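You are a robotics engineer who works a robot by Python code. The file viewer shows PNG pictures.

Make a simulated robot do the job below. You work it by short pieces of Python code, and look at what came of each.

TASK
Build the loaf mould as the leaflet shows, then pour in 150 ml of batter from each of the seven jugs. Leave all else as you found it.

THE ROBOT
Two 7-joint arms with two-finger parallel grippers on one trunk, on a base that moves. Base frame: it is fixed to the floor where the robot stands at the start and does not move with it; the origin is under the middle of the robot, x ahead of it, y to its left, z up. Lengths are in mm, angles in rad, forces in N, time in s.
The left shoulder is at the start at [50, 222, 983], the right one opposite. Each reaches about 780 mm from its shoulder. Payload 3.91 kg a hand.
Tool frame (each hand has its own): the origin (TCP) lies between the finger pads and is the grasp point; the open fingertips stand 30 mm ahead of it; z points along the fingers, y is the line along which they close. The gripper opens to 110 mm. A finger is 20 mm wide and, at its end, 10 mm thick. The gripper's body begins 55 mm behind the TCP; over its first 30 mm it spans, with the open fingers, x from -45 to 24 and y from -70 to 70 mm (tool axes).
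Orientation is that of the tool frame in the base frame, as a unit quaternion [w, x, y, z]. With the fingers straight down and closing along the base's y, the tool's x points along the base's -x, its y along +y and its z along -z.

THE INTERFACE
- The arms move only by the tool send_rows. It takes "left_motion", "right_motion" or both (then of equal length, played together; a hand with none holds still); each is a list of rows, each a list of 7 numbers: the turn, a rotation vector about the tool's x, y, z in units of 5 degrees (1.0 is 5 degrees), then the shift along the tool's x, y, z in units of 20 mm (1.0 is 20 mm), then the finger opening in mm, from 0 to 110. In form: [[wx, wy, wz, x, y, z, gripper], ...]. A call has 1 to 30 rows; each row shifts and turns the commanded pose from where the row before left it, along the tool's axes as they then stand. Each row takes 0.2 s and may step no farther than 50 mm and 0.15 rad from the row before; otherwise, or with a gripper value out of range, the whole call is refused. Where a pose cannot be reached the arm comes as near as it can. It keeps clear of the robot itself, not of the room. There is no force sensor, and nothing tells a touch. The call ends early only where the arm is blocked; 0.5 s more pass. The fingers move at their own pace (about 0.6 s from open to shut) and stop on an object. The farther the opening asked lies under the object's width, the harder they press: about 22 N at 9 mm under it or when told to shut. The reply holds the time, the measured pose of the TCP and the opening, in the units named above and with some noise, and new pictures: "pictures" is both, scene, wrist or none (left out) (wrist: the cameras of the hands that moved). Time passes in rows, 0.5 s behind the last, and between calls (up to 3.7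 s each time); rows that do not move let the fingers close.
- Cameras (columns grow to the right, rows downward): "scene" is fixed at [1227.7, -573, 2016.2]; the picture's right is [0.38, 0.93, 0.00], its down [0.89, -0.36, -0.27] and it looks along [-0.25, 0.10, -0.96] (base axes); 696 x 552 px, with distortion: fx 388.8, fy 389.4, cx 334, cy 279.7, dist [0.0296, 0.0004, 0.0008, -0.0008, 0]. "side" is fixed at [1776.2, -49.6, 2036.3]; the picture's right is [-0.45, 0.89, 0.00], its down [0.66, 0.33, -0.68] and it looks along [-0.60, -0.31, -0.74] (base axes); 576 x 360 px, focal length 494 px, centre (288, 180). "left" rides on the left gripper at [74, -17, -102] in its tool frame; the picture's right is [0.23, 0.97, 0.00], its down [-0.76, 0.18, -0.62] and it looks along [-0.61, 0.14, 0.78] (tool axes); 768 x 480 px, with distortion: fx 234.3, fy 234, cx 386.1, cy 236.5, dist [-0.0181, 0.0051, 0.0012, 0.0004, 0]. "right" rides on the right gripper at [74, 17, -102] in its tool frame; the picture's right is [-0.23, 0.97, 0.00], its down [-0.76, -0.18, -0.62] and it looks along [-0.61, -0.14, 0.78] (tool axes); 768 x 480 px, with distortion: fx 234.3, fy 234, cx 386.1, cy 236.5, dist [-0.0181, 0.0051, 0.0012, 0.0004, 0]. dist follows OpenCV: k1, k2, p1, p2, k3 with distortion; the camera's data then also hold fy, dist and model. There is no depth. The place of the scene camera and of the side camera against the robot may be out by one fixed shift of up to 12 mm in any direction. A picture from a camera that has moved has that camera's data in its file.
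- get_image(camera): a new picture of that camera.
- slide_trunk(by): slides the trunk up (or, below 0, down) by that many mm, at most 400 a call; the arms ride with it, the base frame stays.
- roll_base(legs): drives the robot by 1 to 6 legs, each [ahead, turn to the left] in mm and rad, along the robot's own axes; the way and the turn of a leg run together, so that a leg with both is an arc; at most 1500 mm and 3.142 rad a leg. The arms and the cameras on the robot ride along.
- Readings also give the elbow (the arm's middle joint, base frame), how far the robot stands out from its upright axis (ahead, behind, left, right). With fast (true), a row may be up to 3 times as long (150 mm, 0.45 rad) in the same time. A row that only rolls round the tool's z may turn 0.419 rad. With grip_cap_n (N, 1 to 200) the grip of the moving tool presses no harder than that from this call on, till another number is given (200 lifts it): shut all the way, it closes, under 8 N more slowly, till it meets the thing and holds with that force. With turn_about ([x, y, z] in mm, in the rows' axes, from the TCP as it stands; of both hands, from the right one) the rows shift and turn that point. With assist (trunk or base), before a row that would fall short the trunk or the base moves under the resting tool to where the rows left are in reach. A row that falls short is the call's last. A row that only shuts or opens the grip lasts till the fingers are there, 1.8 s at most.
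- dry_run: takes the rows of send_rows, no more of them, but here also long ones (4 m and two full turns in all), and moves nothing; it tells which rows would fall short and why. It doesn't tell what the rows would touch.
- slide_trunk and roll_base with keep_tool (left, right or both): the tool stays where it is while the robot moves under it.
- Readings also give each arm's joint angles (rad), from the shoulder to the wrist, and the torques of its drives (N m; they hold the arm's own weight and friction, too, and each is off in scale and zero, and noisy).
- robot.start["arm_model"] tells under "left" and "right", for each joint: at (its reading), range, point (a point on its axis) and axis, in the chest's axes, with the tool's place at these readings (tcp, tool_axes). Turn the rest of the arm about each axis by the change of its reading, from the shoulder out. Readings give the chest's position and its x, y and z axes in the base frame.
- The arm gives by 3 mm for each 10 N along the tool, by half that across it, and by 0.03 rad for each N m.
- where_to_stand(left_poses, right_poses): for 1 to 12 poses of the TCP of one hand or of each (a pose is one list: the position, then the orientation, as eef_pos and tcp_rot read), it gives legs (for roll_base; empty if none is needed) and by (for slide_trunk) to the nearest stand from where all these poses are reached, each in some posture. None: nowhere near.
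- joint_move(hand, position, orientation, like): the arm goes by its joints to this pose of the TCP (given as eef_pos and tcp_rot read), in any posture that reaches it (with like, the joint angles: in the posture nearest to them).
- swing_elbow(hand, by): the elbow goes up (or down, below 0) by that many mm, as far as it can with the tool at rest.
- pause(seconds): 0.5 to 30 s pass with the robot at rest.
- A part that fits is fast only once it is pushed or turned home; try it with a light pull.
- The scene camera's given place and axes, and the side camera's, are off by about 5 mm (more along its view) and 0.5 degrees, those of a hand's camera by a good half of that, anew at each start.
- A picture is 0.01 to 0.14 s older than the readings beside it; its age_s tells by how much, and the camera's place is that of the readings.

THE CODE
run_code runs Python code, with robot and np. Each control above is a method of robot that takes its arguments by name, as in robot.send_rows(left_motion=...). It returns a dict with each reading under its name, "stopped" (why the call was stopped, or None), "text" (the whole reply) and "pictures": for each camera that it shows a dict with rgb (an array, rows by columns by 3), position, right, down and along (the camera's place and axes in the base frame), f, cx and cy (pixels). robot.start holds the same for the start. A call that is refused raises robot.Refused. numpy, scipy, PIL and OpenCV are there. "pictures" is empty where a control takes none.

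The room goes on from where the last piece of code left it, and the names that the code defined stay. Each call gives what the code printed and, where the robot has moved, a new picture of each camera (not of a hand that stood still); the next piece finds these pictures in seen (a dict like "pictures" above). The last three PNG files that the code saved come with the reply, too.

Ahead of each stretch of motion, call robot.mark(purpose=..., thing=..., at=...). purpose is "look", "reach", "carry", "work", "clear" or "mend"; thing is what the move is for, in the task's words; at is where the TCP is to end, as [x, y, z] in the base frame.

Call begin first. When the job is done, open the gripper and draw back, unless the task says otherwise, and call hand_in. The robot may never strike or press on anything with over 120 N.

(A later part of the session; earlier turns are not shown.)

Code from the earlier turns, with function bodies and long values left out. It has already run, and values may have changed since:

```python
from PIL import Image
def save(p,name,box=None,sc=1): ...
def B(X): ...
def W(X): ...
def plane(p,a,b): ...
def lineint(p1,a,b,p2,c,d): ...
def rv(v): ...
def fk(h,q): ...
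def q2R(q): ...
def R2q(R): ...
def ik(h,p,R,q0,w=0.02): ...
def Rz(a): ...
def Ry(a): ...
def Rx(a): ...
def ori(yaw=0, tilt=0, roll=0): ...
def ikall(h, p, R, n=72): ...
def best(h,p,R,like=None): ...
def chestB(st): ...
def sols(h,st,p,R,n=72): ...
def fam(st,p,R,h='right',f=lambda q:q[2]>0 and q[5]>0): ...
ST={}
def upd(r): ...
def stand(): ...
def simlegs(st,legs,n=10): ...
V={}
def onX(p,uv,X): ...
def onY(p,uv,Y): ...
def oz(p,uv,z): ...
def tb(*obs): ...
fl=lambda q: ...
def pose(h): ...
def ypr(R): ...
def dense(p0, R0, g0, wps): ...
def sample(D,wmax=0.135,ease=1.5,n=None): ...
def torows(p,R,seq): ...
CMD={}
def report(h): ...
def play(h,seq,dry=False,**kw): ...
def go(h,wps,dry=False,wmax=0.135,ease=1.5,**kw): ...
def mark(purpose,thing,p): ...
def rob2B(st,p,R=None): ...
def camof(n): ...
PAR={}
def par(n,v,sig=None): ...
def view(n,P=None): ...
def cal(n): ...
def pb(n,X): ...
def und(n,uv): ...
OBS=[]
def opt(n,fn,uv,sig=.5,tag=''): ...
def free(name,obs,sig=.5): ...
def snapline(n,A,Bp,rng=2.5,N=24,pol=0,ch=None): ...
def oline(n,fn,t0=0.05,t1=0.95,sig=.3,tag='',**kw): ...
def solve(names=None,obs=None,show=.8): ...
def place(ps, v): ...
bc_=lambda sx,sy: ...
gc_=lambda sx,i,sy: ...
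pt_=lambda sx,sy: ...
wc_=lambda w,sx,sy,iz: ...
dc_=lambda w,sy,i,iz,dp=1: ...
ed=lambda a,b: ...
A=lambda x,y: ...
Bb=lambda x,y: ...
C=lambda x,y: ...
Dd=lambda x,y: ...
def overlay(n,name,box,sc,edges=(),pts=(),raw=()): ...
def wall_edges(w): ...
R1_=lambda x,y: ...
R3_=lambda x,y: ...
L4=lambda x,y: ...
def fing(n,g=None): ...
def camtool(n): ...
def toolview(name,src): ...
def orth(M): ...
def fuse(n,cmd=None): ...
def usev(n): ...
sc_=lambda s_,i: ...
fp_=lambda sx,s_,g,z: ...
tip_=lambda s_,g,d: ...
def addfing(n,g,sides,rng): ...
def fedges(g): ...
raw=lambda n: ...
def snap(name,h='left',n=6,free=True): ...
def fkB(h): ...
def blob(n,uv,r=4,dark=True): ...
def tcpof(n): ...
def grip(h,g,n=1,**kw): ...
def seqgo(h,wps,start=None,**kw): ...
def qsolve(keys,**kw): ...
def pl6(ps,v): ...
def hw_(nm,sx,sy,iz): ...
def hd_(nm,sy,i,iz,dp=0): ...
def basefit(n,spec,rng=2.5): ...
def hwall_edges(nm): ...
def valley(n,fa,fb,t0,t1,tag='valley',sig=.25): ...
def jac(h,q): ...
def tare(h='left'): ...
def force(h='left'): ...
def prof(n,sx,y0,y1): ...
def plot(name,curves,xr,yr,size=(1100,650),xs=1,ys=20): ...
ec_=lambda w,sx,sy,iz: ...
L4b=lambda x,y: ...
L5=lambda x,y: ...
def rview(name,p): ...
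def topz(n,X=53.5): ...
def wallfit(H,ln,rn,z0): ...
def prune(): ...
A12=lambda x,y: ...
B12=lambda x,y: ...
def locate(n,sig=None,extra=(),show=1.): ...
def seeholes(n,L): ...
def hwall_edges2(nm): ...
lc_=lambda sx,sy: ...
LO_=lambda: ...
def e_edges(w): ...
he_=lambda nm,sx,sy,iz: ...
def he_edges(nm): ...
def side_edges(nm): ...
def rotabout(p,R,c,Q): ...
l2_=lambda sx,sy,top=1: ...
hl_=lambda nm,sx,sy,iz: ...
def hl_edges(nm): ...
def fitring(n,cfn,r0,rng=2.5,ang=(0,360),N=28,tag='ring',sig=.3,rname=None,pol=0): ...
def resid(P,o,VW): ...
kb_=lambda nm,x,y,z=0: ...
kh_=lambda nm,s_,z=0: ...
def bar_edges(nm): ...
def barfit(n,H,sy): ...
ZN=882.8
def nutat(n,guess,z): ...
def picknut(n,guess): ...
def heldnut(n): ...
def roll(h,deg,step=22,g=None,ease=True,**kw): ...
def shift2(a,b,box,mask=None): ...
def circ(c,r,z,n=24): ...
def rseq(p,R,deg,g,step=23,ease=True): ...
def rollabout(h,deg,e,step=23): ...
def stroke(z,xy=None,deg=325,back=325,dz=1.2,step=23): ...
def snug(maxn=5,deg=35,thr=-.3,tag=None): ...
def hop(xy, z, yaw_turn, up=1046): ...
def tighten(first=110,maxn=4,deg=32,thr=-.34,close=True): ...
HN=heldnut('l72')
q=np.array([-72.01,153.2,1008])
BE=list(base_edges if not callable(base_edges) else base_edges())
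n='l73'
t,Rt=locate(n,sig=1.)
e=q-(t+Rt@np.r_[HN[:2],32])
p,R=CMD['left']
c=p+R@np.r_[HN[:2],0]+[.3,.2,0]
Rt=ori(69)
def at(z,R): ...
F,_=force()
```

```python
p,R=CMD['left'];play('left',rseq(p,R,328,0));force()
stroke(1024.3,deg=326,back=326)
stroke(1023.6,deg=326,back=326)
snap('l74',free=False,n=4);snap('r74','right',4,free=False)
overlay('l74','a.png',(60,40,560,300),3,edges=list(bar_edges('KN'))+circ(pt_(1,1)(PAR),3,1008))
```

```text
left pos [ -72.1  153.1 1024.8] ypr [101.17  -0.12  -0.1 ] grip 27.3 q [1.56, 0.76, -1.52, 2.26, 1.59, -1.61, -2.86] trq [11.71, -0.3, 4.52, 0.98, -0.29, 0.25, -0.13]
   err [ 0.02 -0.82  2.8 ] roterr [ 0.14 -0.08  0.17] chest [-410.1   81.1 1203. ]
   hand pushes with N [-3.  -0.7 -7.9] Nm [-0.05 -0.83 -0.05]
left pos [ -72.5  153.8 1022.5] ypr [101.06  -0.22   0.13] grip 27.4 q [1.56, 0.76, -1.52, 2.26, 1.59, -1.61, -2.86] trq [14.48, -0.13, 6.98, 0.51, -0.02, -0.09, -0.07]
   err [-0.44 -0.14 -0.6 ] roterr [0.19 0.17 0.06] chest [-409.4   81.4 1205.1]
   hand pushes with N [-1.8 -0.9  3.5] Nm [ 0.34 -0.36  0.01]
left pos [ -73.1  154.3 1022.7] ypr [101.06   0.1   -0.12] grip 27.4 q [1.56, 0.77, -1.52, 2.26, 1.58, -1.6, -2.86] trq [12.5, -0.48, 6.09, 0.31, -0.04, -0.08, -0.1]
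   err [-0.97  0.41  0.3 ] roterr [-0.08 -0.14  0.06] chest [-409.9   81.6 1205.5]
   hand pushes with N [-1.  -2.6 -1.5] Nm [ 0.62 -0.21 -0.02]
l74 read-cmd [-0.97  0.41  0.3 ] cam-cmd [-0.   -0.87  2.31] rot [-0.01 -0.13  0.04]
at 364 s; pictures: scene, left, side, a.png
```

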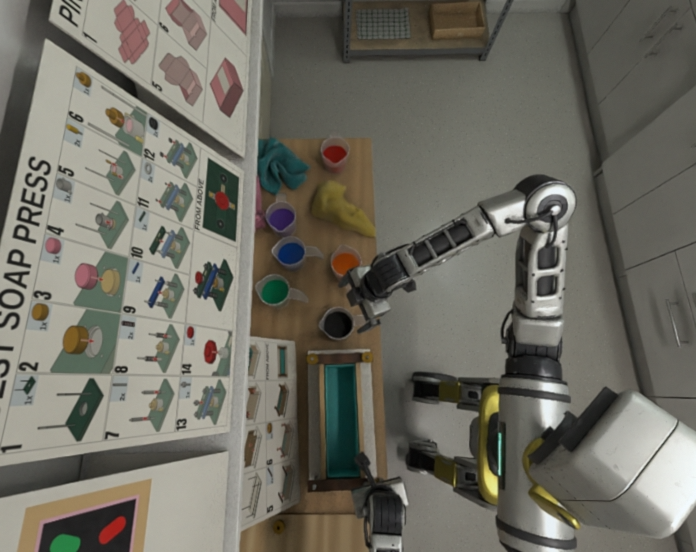

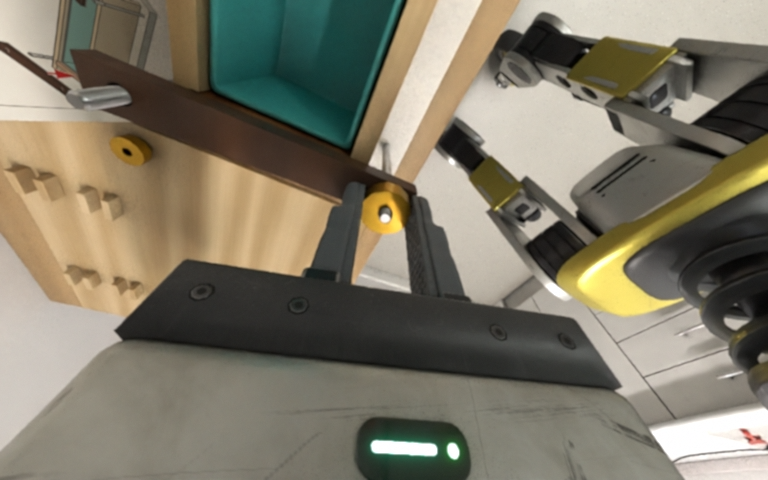

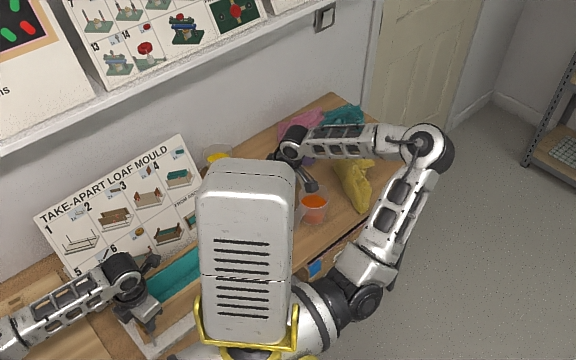

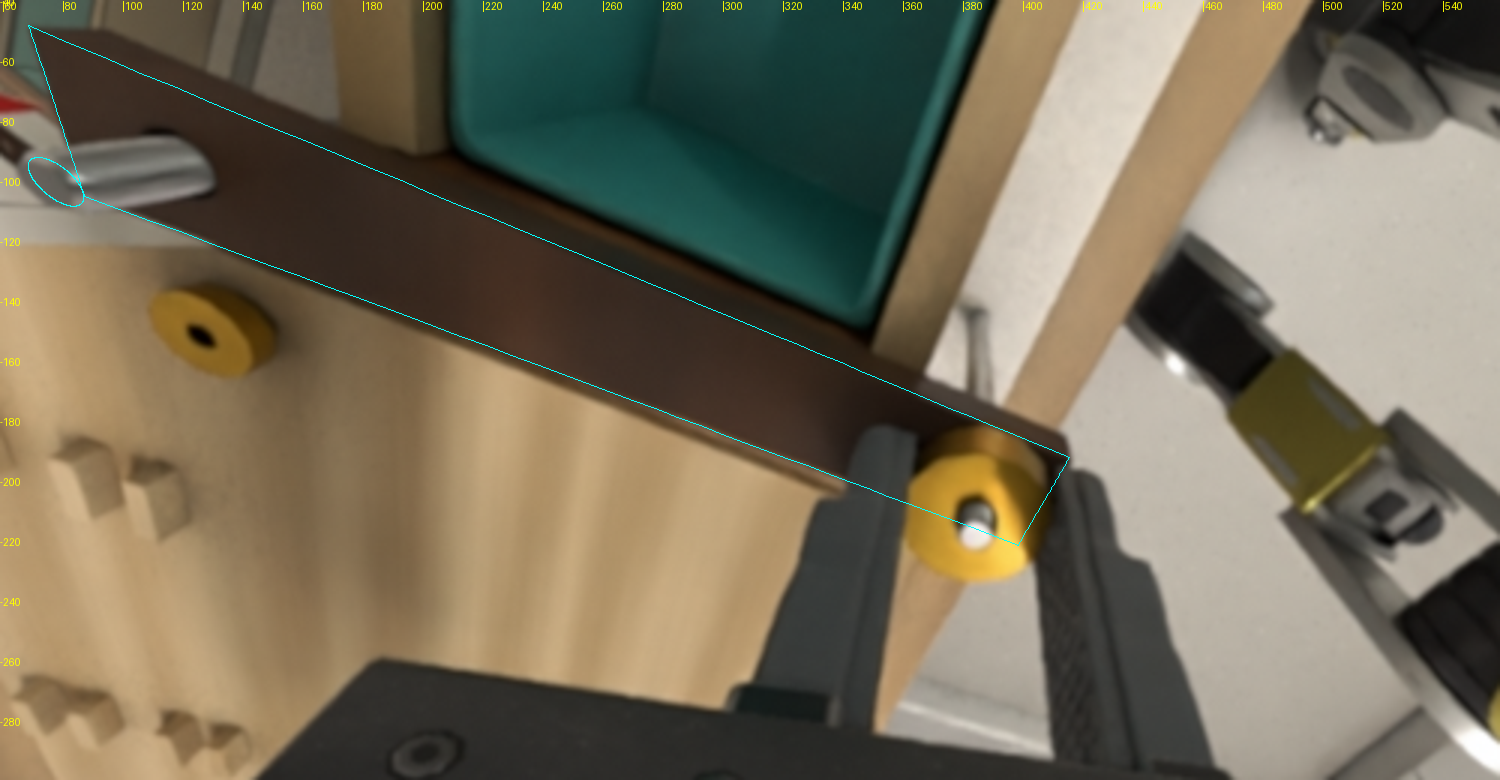

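```python
NF=CMD['left'][0][:2].copy()
p,R=CMD['left'];Rt=ori(-90,6);A=np.array([167.8,266.3,882.8])
tg=A-Rt[:,2]*(18.3+22)
mark('reach','nut',A-Rt[:,2]*18.3)
s=[(p,R,44)]+rseq(p,R,-65,44,step=23,ease=False);R1=s[-1][1]
s+=seqgo('left',[(np.r_[p[:2],1060],R1@Rz(-18),44,20,20),((110,290,1060),ori(-100,4),44,40,50),(tg-Rt[:,2]*50,Rt,44,36,30),(tg,Rt,44,14)],start=(p,R1,44),wmax=.145,ease=1.5)
def bodypts(p,R):
    P=[(x,y,z) for x in(-45,24) for y in(-70,70) for z in(-55,-85)]+[(x,y,-150) for x in(-50,50) for y in(-50,50)]+[(100,-17,-102),(100,-17,-130)]
    return p+np.array(P)@R.T
def leafgap(P):
    # distance of points to the leaflet's sheet (and the wedge behind it)
    nrm=np.array([-267,0,125])/np.hypot(267,125);d=(P-[118,0,863])@nrm
    return np.sqrt(np.clip(d,0,None)**2+np.clip(P[:,1]-216,0,None)**2+np.clip(-206-P[:,1],0,None)**2+np.clip(P[:,2]-1135,0,None)**2).min()
print(len(s),[round(leafgap(bodypts(*x[:2]))) for x in s],leafgap(bodypts(A-Rt[:,2]*18.3,Rt)))
play('left',s,dry=True)
play('left',s)
snap('l75');c=nutat('l75',A,ZN)
overlay('l75','a.png',(200,100,570,300),4,edges=circ(c,4,ZN)+circ(c,14.4,ZN)+[((118,216,863),(245,216,1130))])
```

```text
23 [197, 198, 200, 191, 194, 201, 205, 196, 185, 175, 152, 130, 109, 93, 88, 62, 31, 21, 20, 19, 17, 16, 16] 13.208451065946747
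23 rows every row is in reach
left pos [167.1 270.5 922.9] ypr [-89.83  -5.73  -0.14] grip 44.4 q [1.36, 0.77, -1.54, 1.24, 1.55, -1.35, -0.94] trq [18.72, 0.37, 6.66, 1.3, -0.01, 0.09, 0.0]
   err [-0.73  0.02  0.02] roterr [0.27 0.14 0.16] chest [-409.8   81.  1205. ]
l75 read-cmd [-0.73  0.02  0.02] cam-cmd [-0.35  0.03  0.55] rot [0.26 0.18 0.14]
nut [167.81 265.59 882.8 ] hole r [4.01]
at 370 s; pictures: scene, left, side, a.png
```

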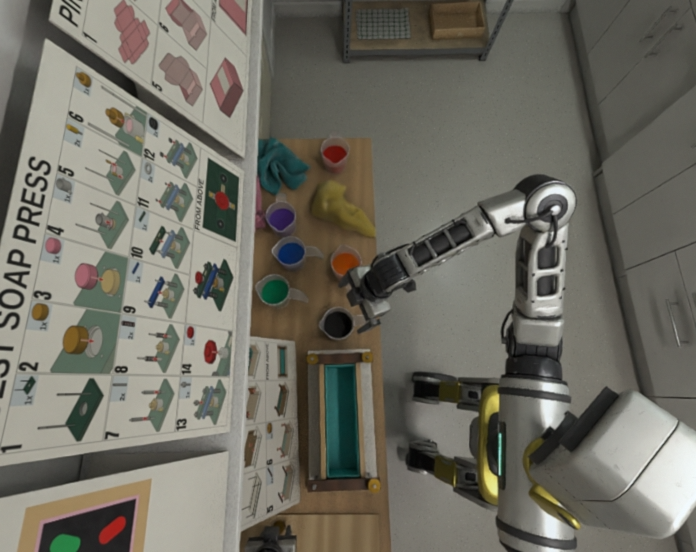

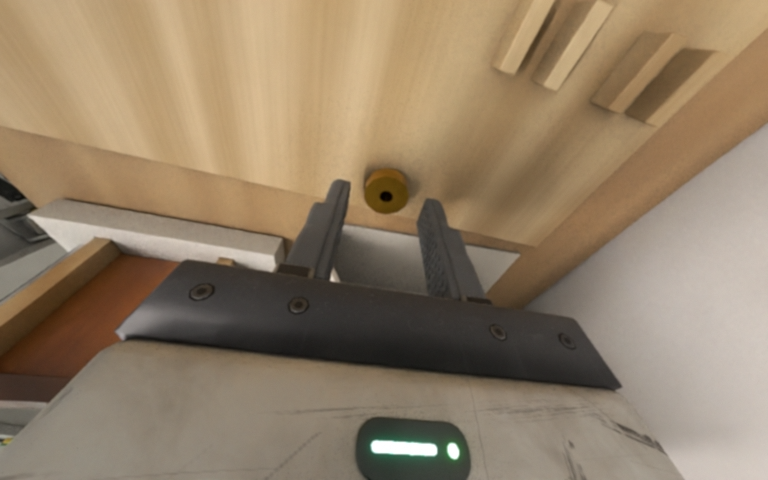

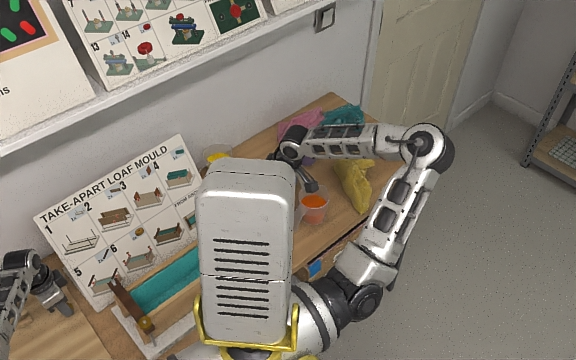

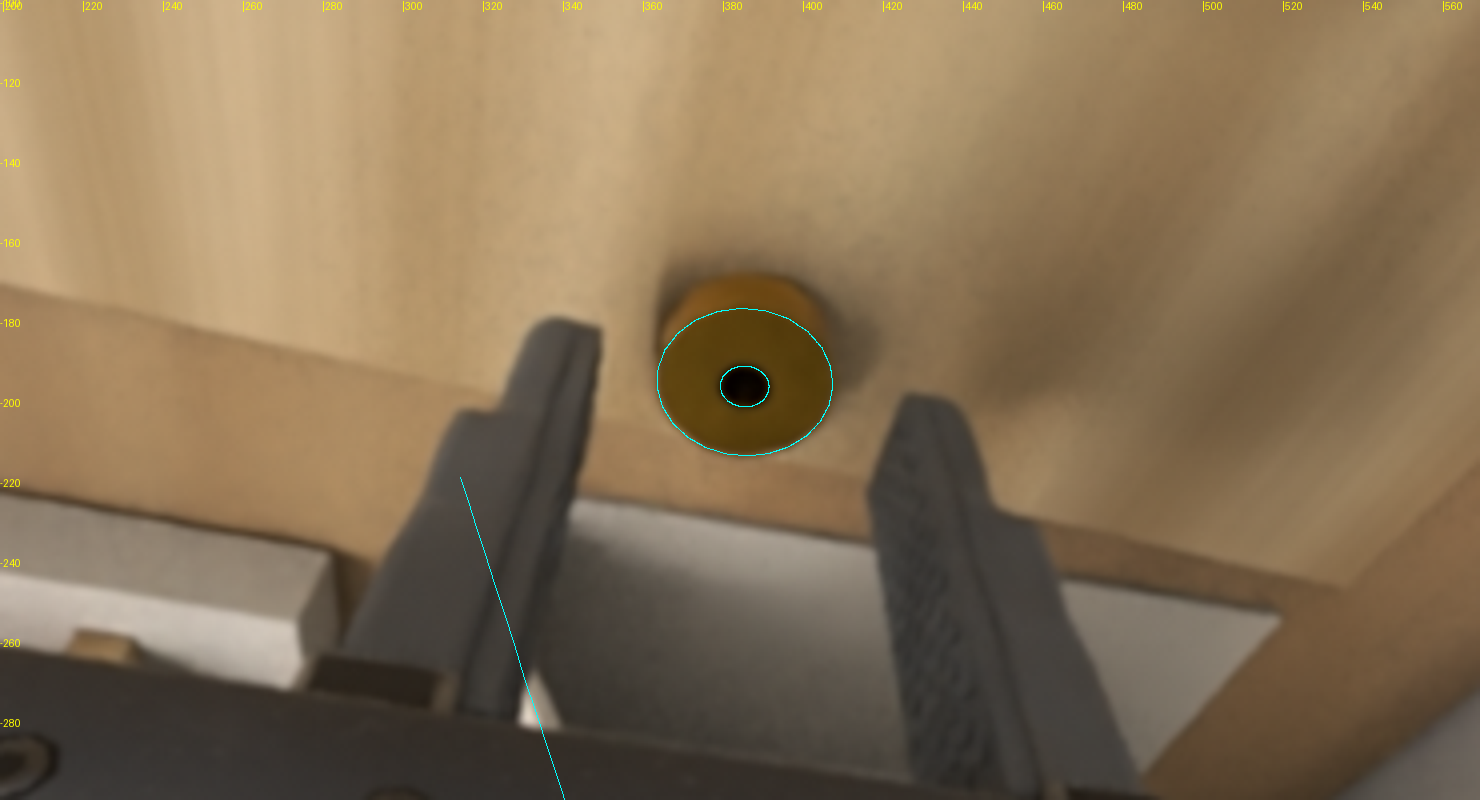

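```python
t,_=tcpof('l75');p0,R=CMD['left'];tgt=p0+(c-t)-R@[-1,0,18.2];print(tgt-p0,tgt);tare()
sq=seqgo('left',[(tgt-R[:,2]*9,R,None,10,3),(tgt,R,None,5)]);r=play('left',sq+[(tgt,R,0)]);force()
snap('l76');heldnut('l76');c2=nutat('l76',c,ZN);t,Rt=tcpof('l76');HA=Rt.T@(c2-t);print('nut top in tool',HA)
```

```text
[  0.37  -2.04 -22.27] [168.17 268.47 900.61]
left pos [167.7 268.  900.4] ypr [-89.83  -5.73  -0.14] grip 28.1 q [1.35, 0.75, -1.59, 1.2, 1.57, -1.3, -0.95] trq [18.65, 0.51, 6.21, 0.67, 0.18, 0.03, -0.07]
   err [-0.47 -0.48 -0.21] roterr [0.27 0.14 0.16] chest [-410.7   80.3 1202.6]
   hand pushes with N [ 4.   0.5 -1.4] Nm [-0.24  0.92 -0.16]
l76 read-cmd [-0.47 -0.48 -0.21] cam-cmd [ 0.31 -1.74  0.27] rot [0.23 0.2  0.11]
held nut hole px [384.93 213.57] in tool [ 0.37 -0.16 17.6 ]
nut [167.94 265.98 882.8 ] hole r [3.99]
nut top in tool [ 0.08 -0.14 17.91]
at 372 s; pictures: scene, left, side
```

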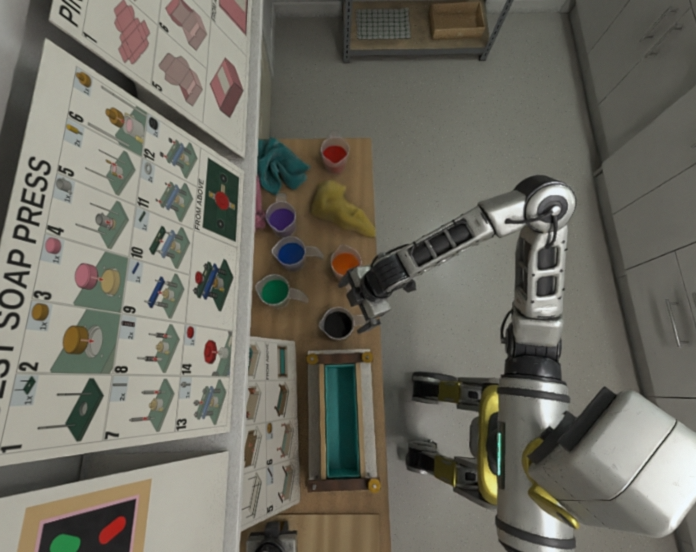

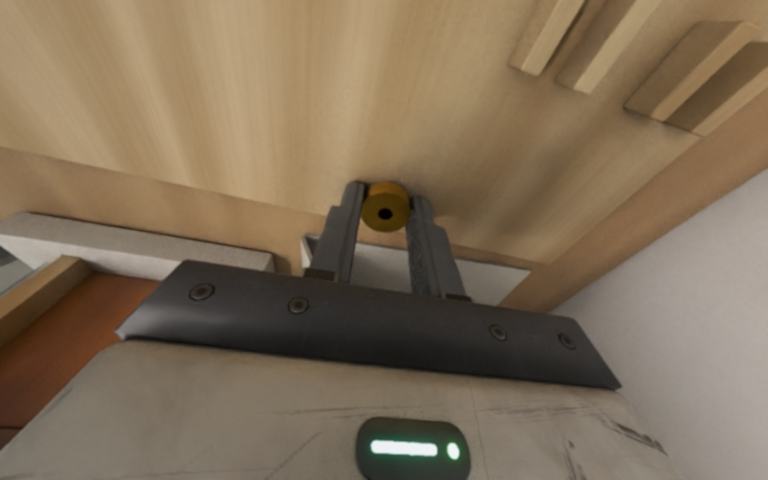

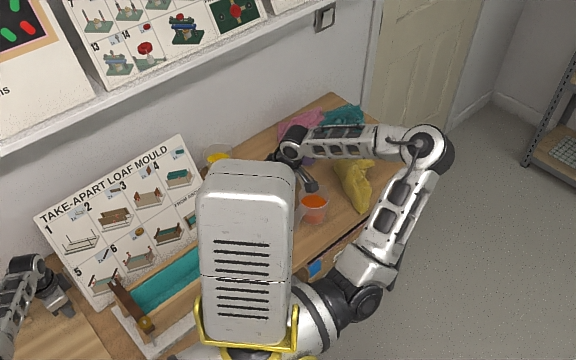

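```python
p,R=CMD['left'];q=np.array([69.98,153.4,1008]);Rt=ori(-45,5.8)
tg=np.r_[q[:2],1027.]-Rt@HA-[-.1,-.5,0]
mark('carry','nut',tg-[0,0,20])
wp=[(p-R[:,2]*60,R,0,24,30),((135,275,1064),ori(-85,5.8),0,36,45),(tg+[0,0,20],Rt,0,36,16),(tg,Rt,0,9)]
s=seqgo('left',wp,ease=2);print(len(s),[round(leafgap(bodypts(*x[:2]))) for x in s]);print([x[0].round().tolist() for x in s])
play('left',s,dry=True)
play('left',s);tare()
snap('l77')
overlay('l77','a.png',(160,20,660,280),3,edges=list(bar_edges('KN'))+BE+circ(q,3,1008)+circ(q,4,989)+circ(q,4,883)+circ(pt_(-1,1)(PAR),3,1008))
```

```text
14 [14, 16, 18, 21, 23, 28, 37, 46, 56, 68, 81, 80, 78, 77]
[[168.0, 269.0, 906.0], [168.0, 271.0, 924.0], [167.0, 273.0, 949.0], [162.0, 275.0, 978.0], [152.0, 275.0, 1012.0], [139.0, 271.0, 1044.0], [123.0, 252.0, 1062.0], [110.0, 230.0, 1064.0], [98.0, 207.0, 1064.0], [85.0, 185.0, 1065.0], [73.0, 162.0, 1064.0], [69.0, 155.0, 1054.0], [69.0, 155.0, 1047.0], [69.0, 155.0, 1045.0]]
14 rows every row is in reach
left pos [  68.2  154.8 1046.2] ypr [-44.77  -6.07  -0.16] grip 27.2 q [1.62, 0.73, -1.54, 1.78, 1.58, -1.53, 0.44] trq [16.87, 0.05, 7.21, 0.5, -0.05, 0.12, -0.05]
   err [-0.75 -0.47  1.37] roterr [-0.3  -0.08  0.21] chest [-409.2   81.7 1204.8]
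l77 read-cmd [-0.75 -0.47  1.37] cam-cmd [0.68 0.8  1.47] rot [-0.3  -0.04  0.11]
at 375 s; pictures: scene, left, side, a.png
```

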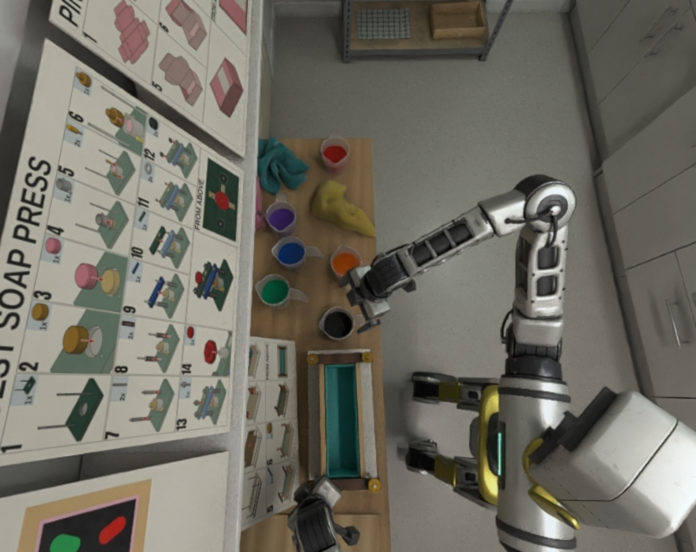

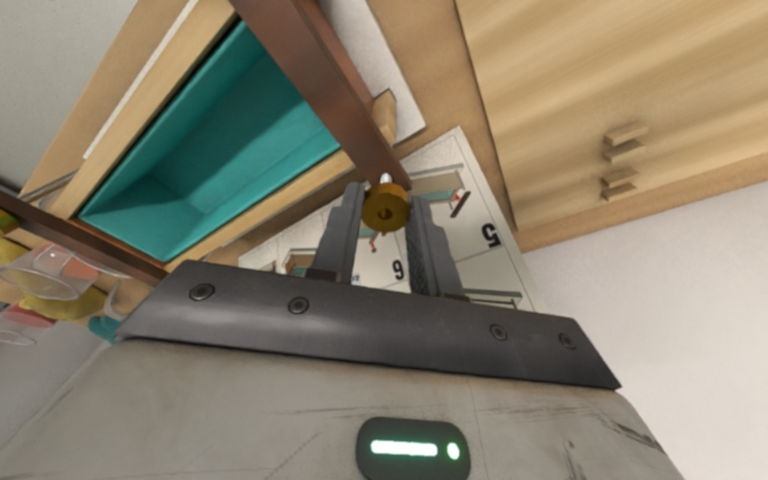

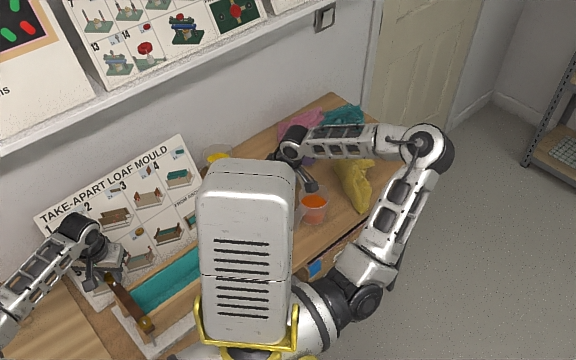

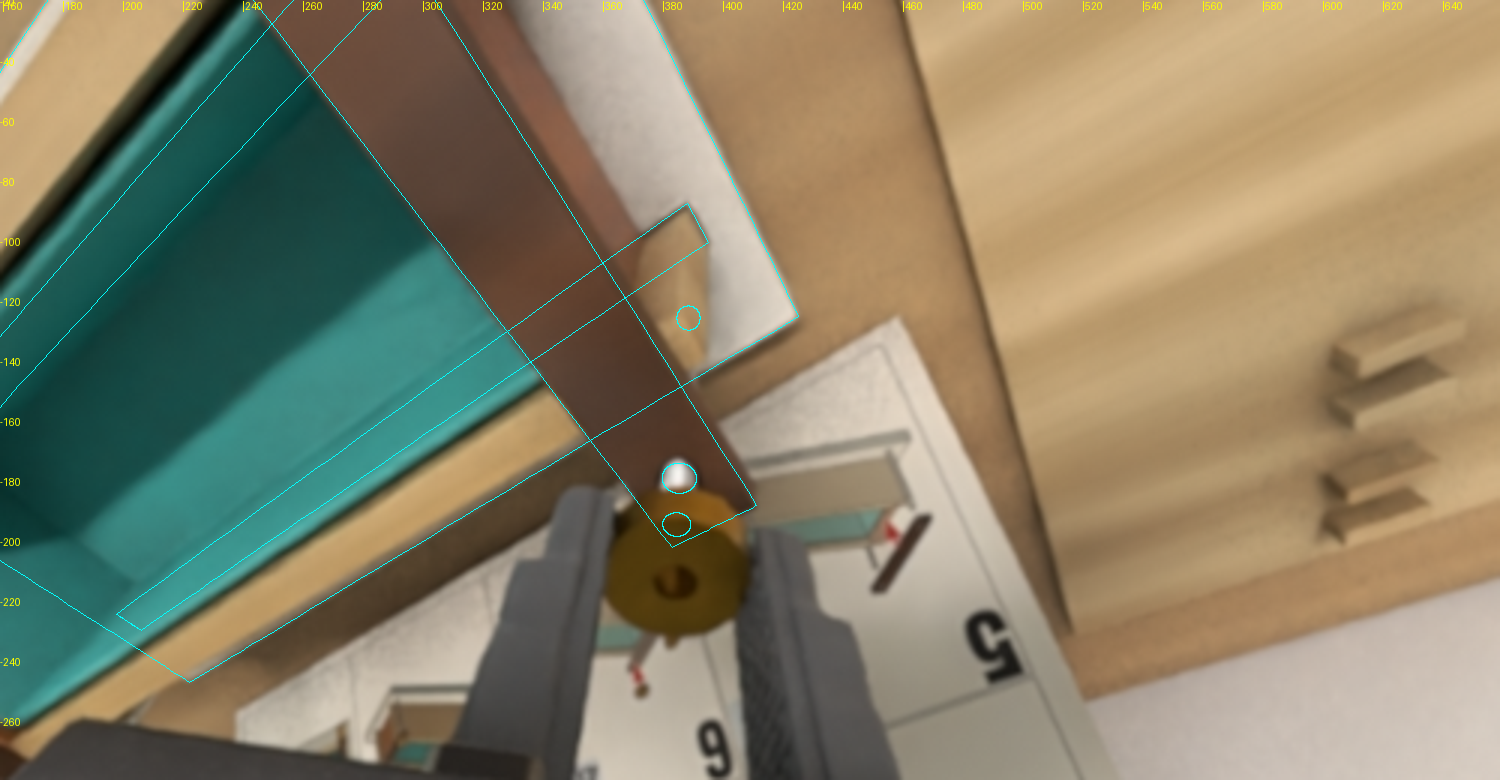

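```python
n='l77'
basefit(n,[('be',1,0,.55,.98),('b',1,0,.93,.995)],rng=2.5)
oline(n,bar_edges('KN')[0],.5,.8,rng=2.,tag='bar')
t,Rt=locate(n,sig=1.)
print('post-nut',q-(t+Rt@HA))
M=Image.new('RGB',(1600,800))
for i,n in enumerate(['l76','l77']):
    tt,RR=tcpof(n);cc=tt+RR@HA
    overlay(n,'t.png',(345,165,425,245),10,edges=circ(cc,4,cc[2])+circ(cc,14.3,cc[2])+circ(cc,14.3,cc[2]-12)+circ(q,4,989));M.paste(Image.open('t.png'),(i*800,0))
M.save('a.png')
```

```text
l77 tcp [  68.93  155.14 1044.63] [-44.92  -5.99  -0.16] minus cmd [-0.03 -0.08 -0.2 ] [-0.25 -0.02  0.06]
post-nut [ -0.08  -0.34 -18.81]
at 375 s; pictures: t.png, a.png
```

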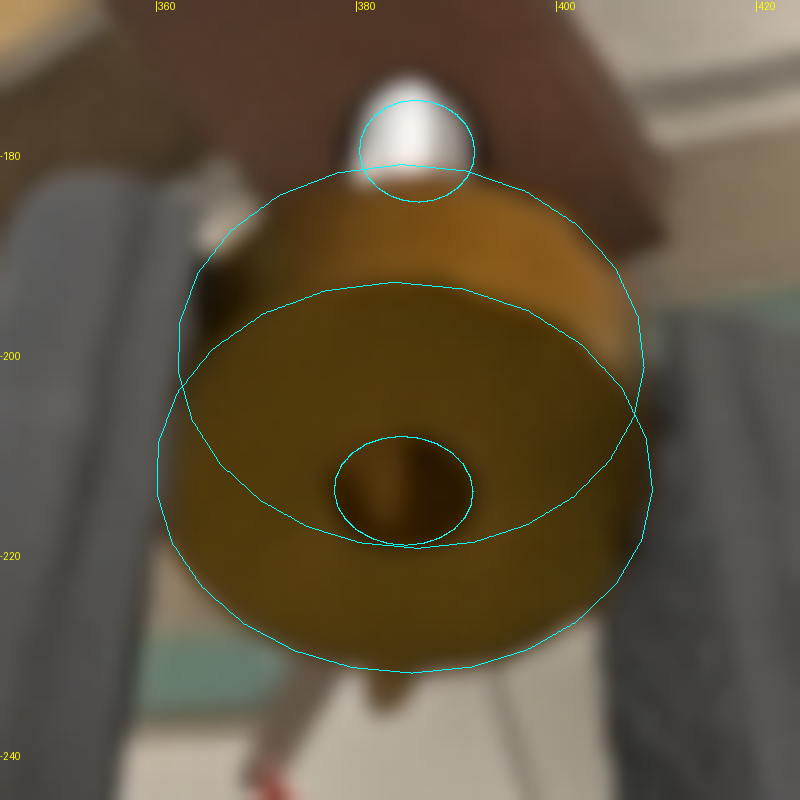

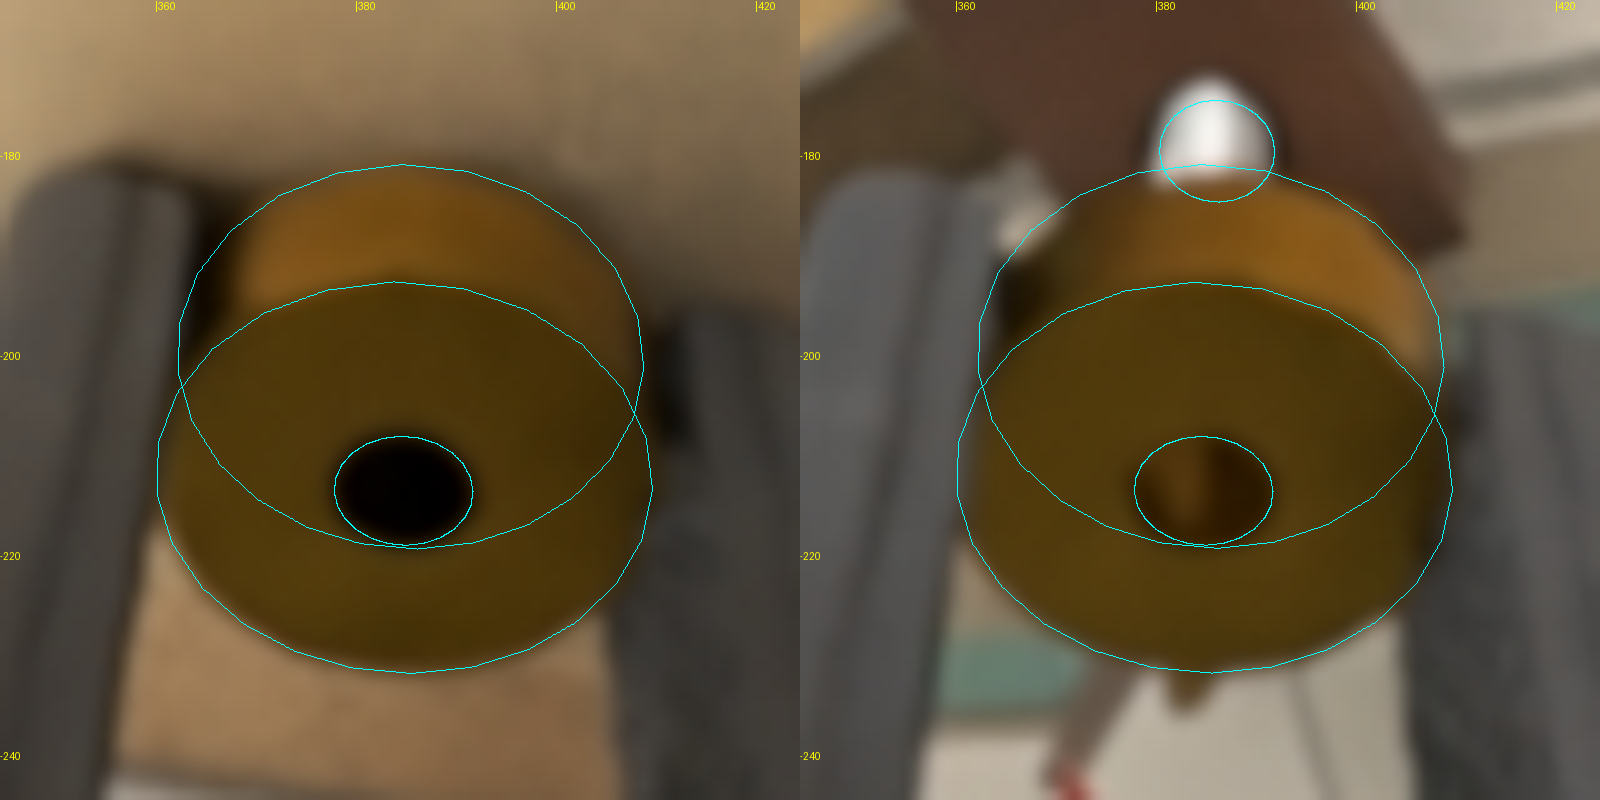

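```python
p,R=CMD['left'];p=p+[-.5,-.2,0];NB=(p+R@HA)[:2]
mark('work','nut',[70,153.4,1022])
Z=lambda z:(np.r_[p[:2],z],R,0)
r=play('left',[Z(1042.5),Z(1039),Z(1036),Z(1034)]);F,_=force()
assert F[2]>-7
r=play('left',[Z(1031),Z(1028),Z(1025.5),Z(1024.3)]);F,_=force()
assert pose('left')[0][2]<1028
snap('l78',free=False,n=3);save(V['l78'],'a.png',(320,150,460,270),7)
```

```text
left pos [  67.5  155.1 1034.7] ypr [-44.76  -5.93  -0.25] grip 27.2 q [1.6, 0.73, -1.54, 1.79, 1.56, -1.52, 0.44] trq [16.71, 0.2, 7.33, 0.65, -0.1, 0.13, -0.02]
   err [-0.92  0.12  0.7 ] roterr [-0.27  0.08  0.21] chest [-409.2   81.7 1204.8]
   hand pushes with N [-1.   0.6 -0.1] Nm [-0.12 -0.23  0.04]
left pos [  68.6  155.3 1026.9] ypr [-44.9   -5.93  -0.24] grip 27.2 q [1.58, 0.73, -1.55, 1.78, 1.54, -1.5, 0.44] trq [14.53, -0.3, 6.43, -0.07, -0.49, 0.21, -0.03]
   err [0.18 0.32 2.6 ] roterr [-0.26  0.08  0.07] chest [-409.6   81.6 1204.8]
   hand pushes with N [ 2.9 -2.  -5. ] Nm [0.32 0.06 0.04]
l78 read-cmd [0.18 0.32 2.6 ] cam-cmd [-0.57  0.7   4.43] rot [-0.26  0.09  0.04]
at 377 s; pictures: scene, left, side, a.png
```

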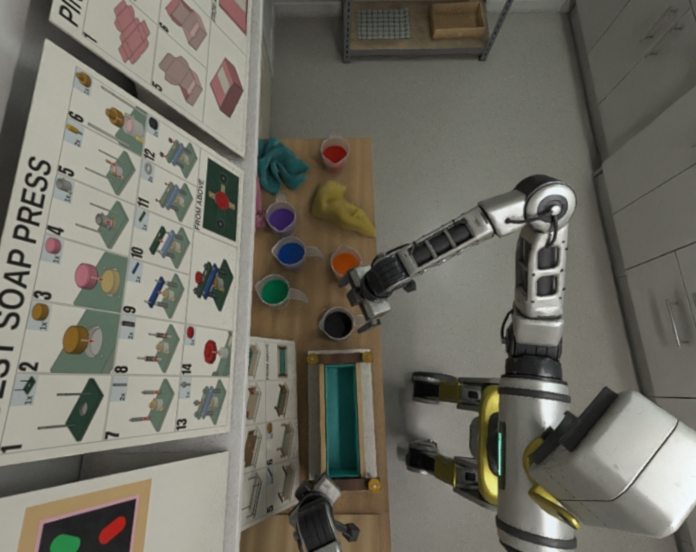

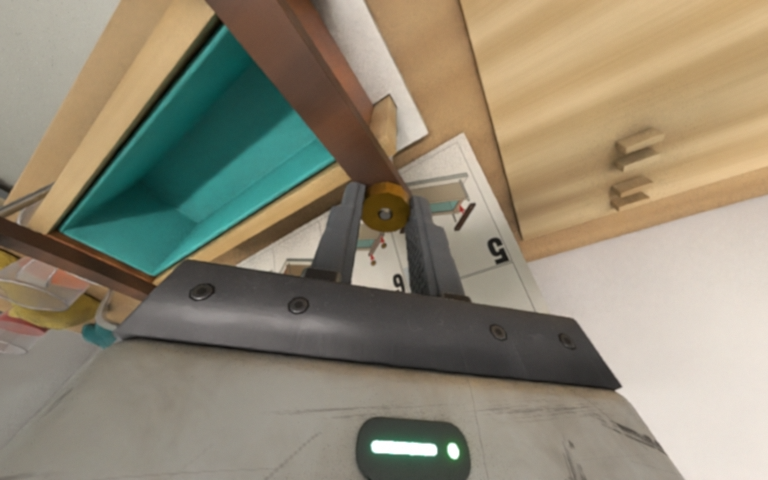

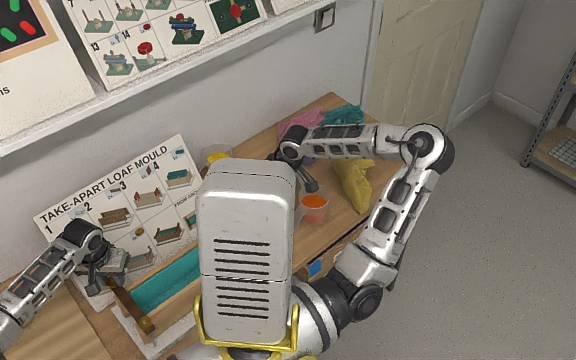

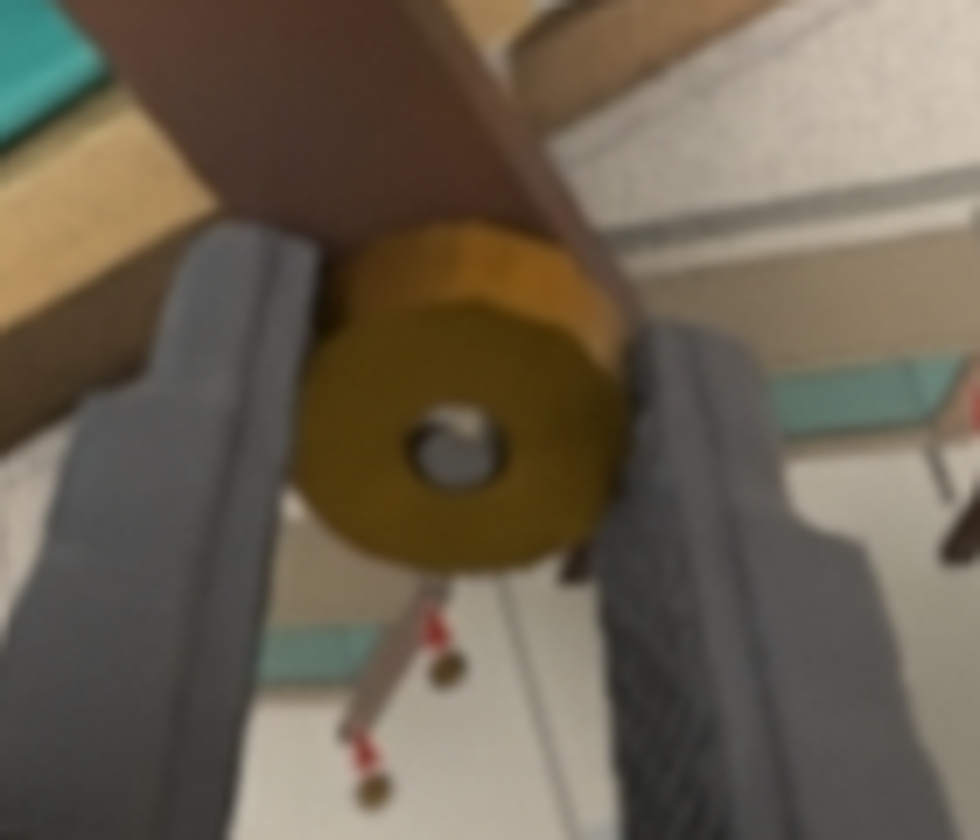

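```python
p,R=CMD['left'];p2=np.r_[NB,1025.];R1=ori(-40);s=[(p,R,42),(p2,R1,42)]+rseq(p2,R1,-131,42);R2=s[-1][1]
p3=p2-[0,0,2.8];s+=[(p2,R2,0),(p3,R2@Rz(5),0)]+rseq(p3,R2@Rz(5),319,0)
play('left',s);force()
stroke(1024.3,deg=324,back=324)
stroke(1023.6,deg=324,back=324)
snap('l79',free=False,n=3);save(V['l79'],'a.png',(320,150,460,270),7)
```

```text
left pos [  69.5  153.6 1023.8] ypr [127.02  -0.1   -0.13] grip 27.2 q [1.59, 0.66, -1.56, 1.7, 1.58, -1.59, -2.86] trq [14.33, -0.31, 6.08, 0.19, -0.04, 0.22, -0.05]
   err [-0.1  -0.07  1.6 ] roterr [ 0.16 -0.05  0.02] chest [-409.6   81.7 1204.8]
   hand pushes with N [ 2.  -1.6 -5.1] Nm [0.18 0.36 0.  ]
left pos [  70.   154.5 1023.4] ypr [127.26  -0.1   -0.13] grip 27.2 q [1.6, 0.66, -1.57, 1.7, 1.59, -1.58, -2.86] trq [16.95, -0.31, 7.5, 0.25, 0.15, -0.11, -0.13]
   err [0.44 0.78 0.3 ] roterr [ 0.16 -0.05  0.26] chest [-410.    82.2 1203.4]
   hand pushes with N [ 1.9 -1.4  1.4] Nm [ 0.39  0.63 -0.08]
left pos [  70.5  154.2 1022.5] ypr [127.37   0.     0.  ] grip 27.2 q [1.58, 0.66, -1.56, 1.7, 1.58, -1.58, -2.86] trq [16.53, -0.61, 7.39, 0.42, -0.16, -0.05, -0.04]
   err [0.96 0.54 0.1 ] roterr [0.   0.   0.37] chest [-409.9   81.6 1207.5]
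   hand pushes with N [ 1.3 -2.1  0.1] Nm [0.58 0.21 0.01]
l79 read-cmd [0.96 0.54 0.1 ] cam-cmd [ 0.78 -0.    1.49] rot [-0.04 -0.02  0.37]
at 399 s; pictures: scene, left, side, a.png
```

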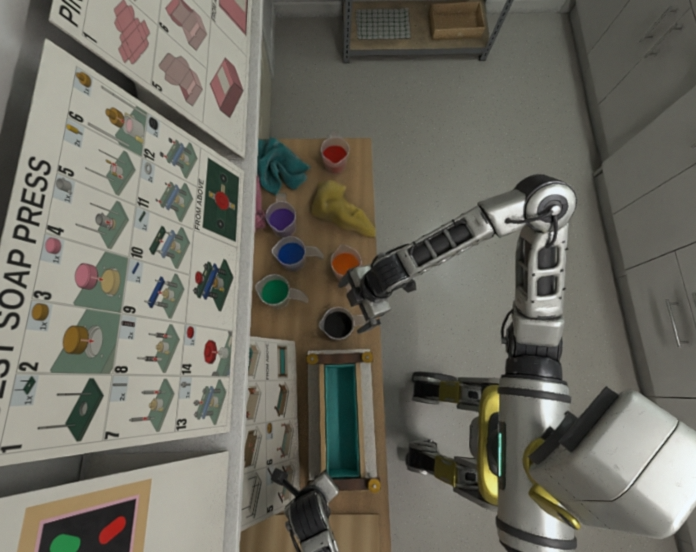

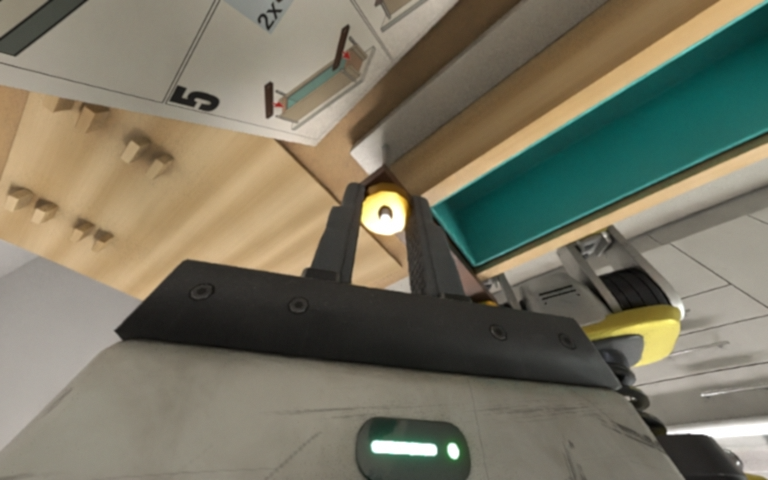

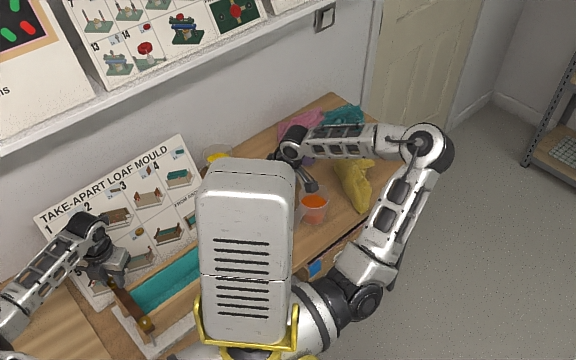

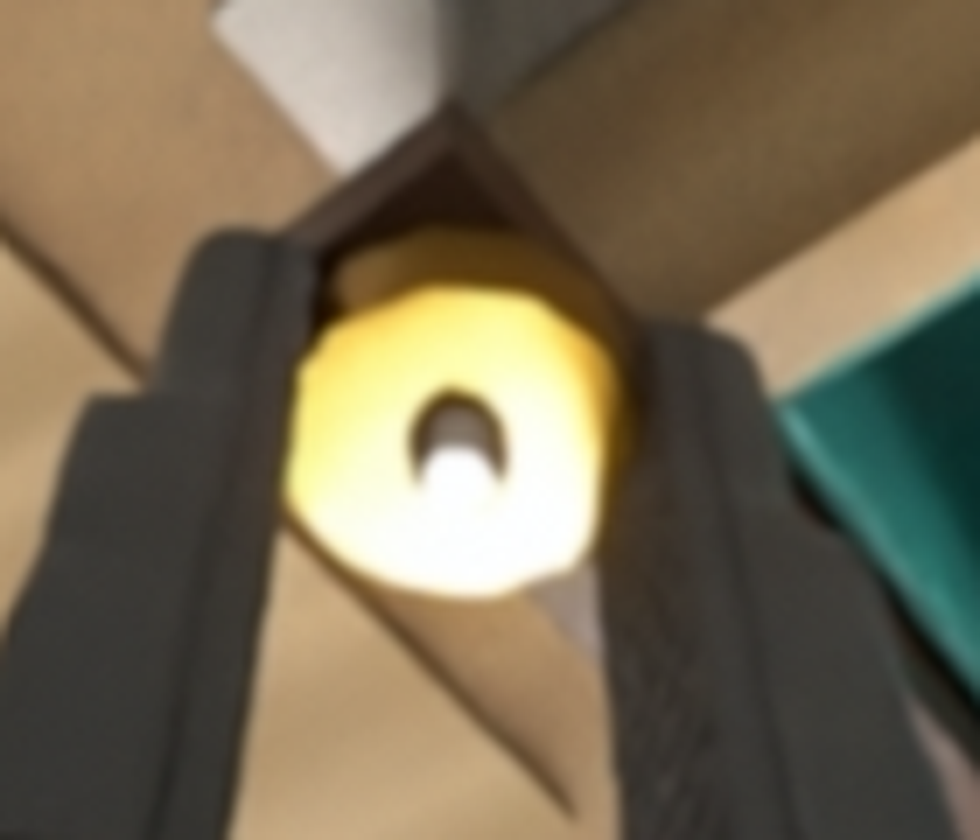

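```python
p,R=CMD['left'];p2=np.r_[p[:2],1022.5];s=[(p2,R,42)]+rseq(p2,R,-324,42);R=s[-1][1]
s+=[(p2,R,0)]+rseq(p2,R,70,0,step=20,ease=False)
R=s[-1][1];s+=rseq(p2,R,100,0,step=20,ease=False)
play('left',s);w0=ST['left_gripper_width'];T=[(170,ST['left_joint torques'][6],w0)]
for i in range(5):
    if T[-1][1]<-.34 or abs(T[-1][2]-w0)>.8: break
    p,R=CMD['left'];play('left',[(p,R@Rz(30*x),0) for x in(.5,1)]);T.append((200+30*i,ST['left_joint torques'][6],ST['left_gripper_width']))
print(T)
snap('l80',free=False,n=3);save(V['l80'],'a.png',(320,150,460,270),7)
```

```text
left pos [  70.5  153.9 1022. ] ypr [-78.25  -0.11   0.12] grip 27.2 q [1.61, 0.66, -1.58, 1.7, 1.6, -1.57, -0.16] trq [18.68, 0.36, 7.79, -0.52, -0.28, -0.55, -0.31]
   err [ 0.97  0.22 -0.5 ] roterr [-0.08 -0.14  0.75] chest [-410.3   81.6 1200.8]
left pos [  70.8  154.7 1022.4] ypr [-107.96   -0.18   -0.18] grip 29.3 q [1.6, 0.66, -1.58, 1.7, 1.6, -1.57, -0.69] trq [18.12, -0.64, 8.18, 0.89, -0.11, -0.05, -0.24]
   err [ 1.23  0.96 -0.1 ] roterr [-0.12  0.23  1.04] chest [-409.9   82.4 1204.8]
[(170, -0.31, 27.2), (200, -0.24, 29.3)]
l80 read-cmd [ 1.23  0.96 -0.1 ] cam-cmd [ 0.19 -0.07  1.12] rot [-0.17  0.22  0.96]
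at 406 s; pictures: scene, left, side, a.png
```

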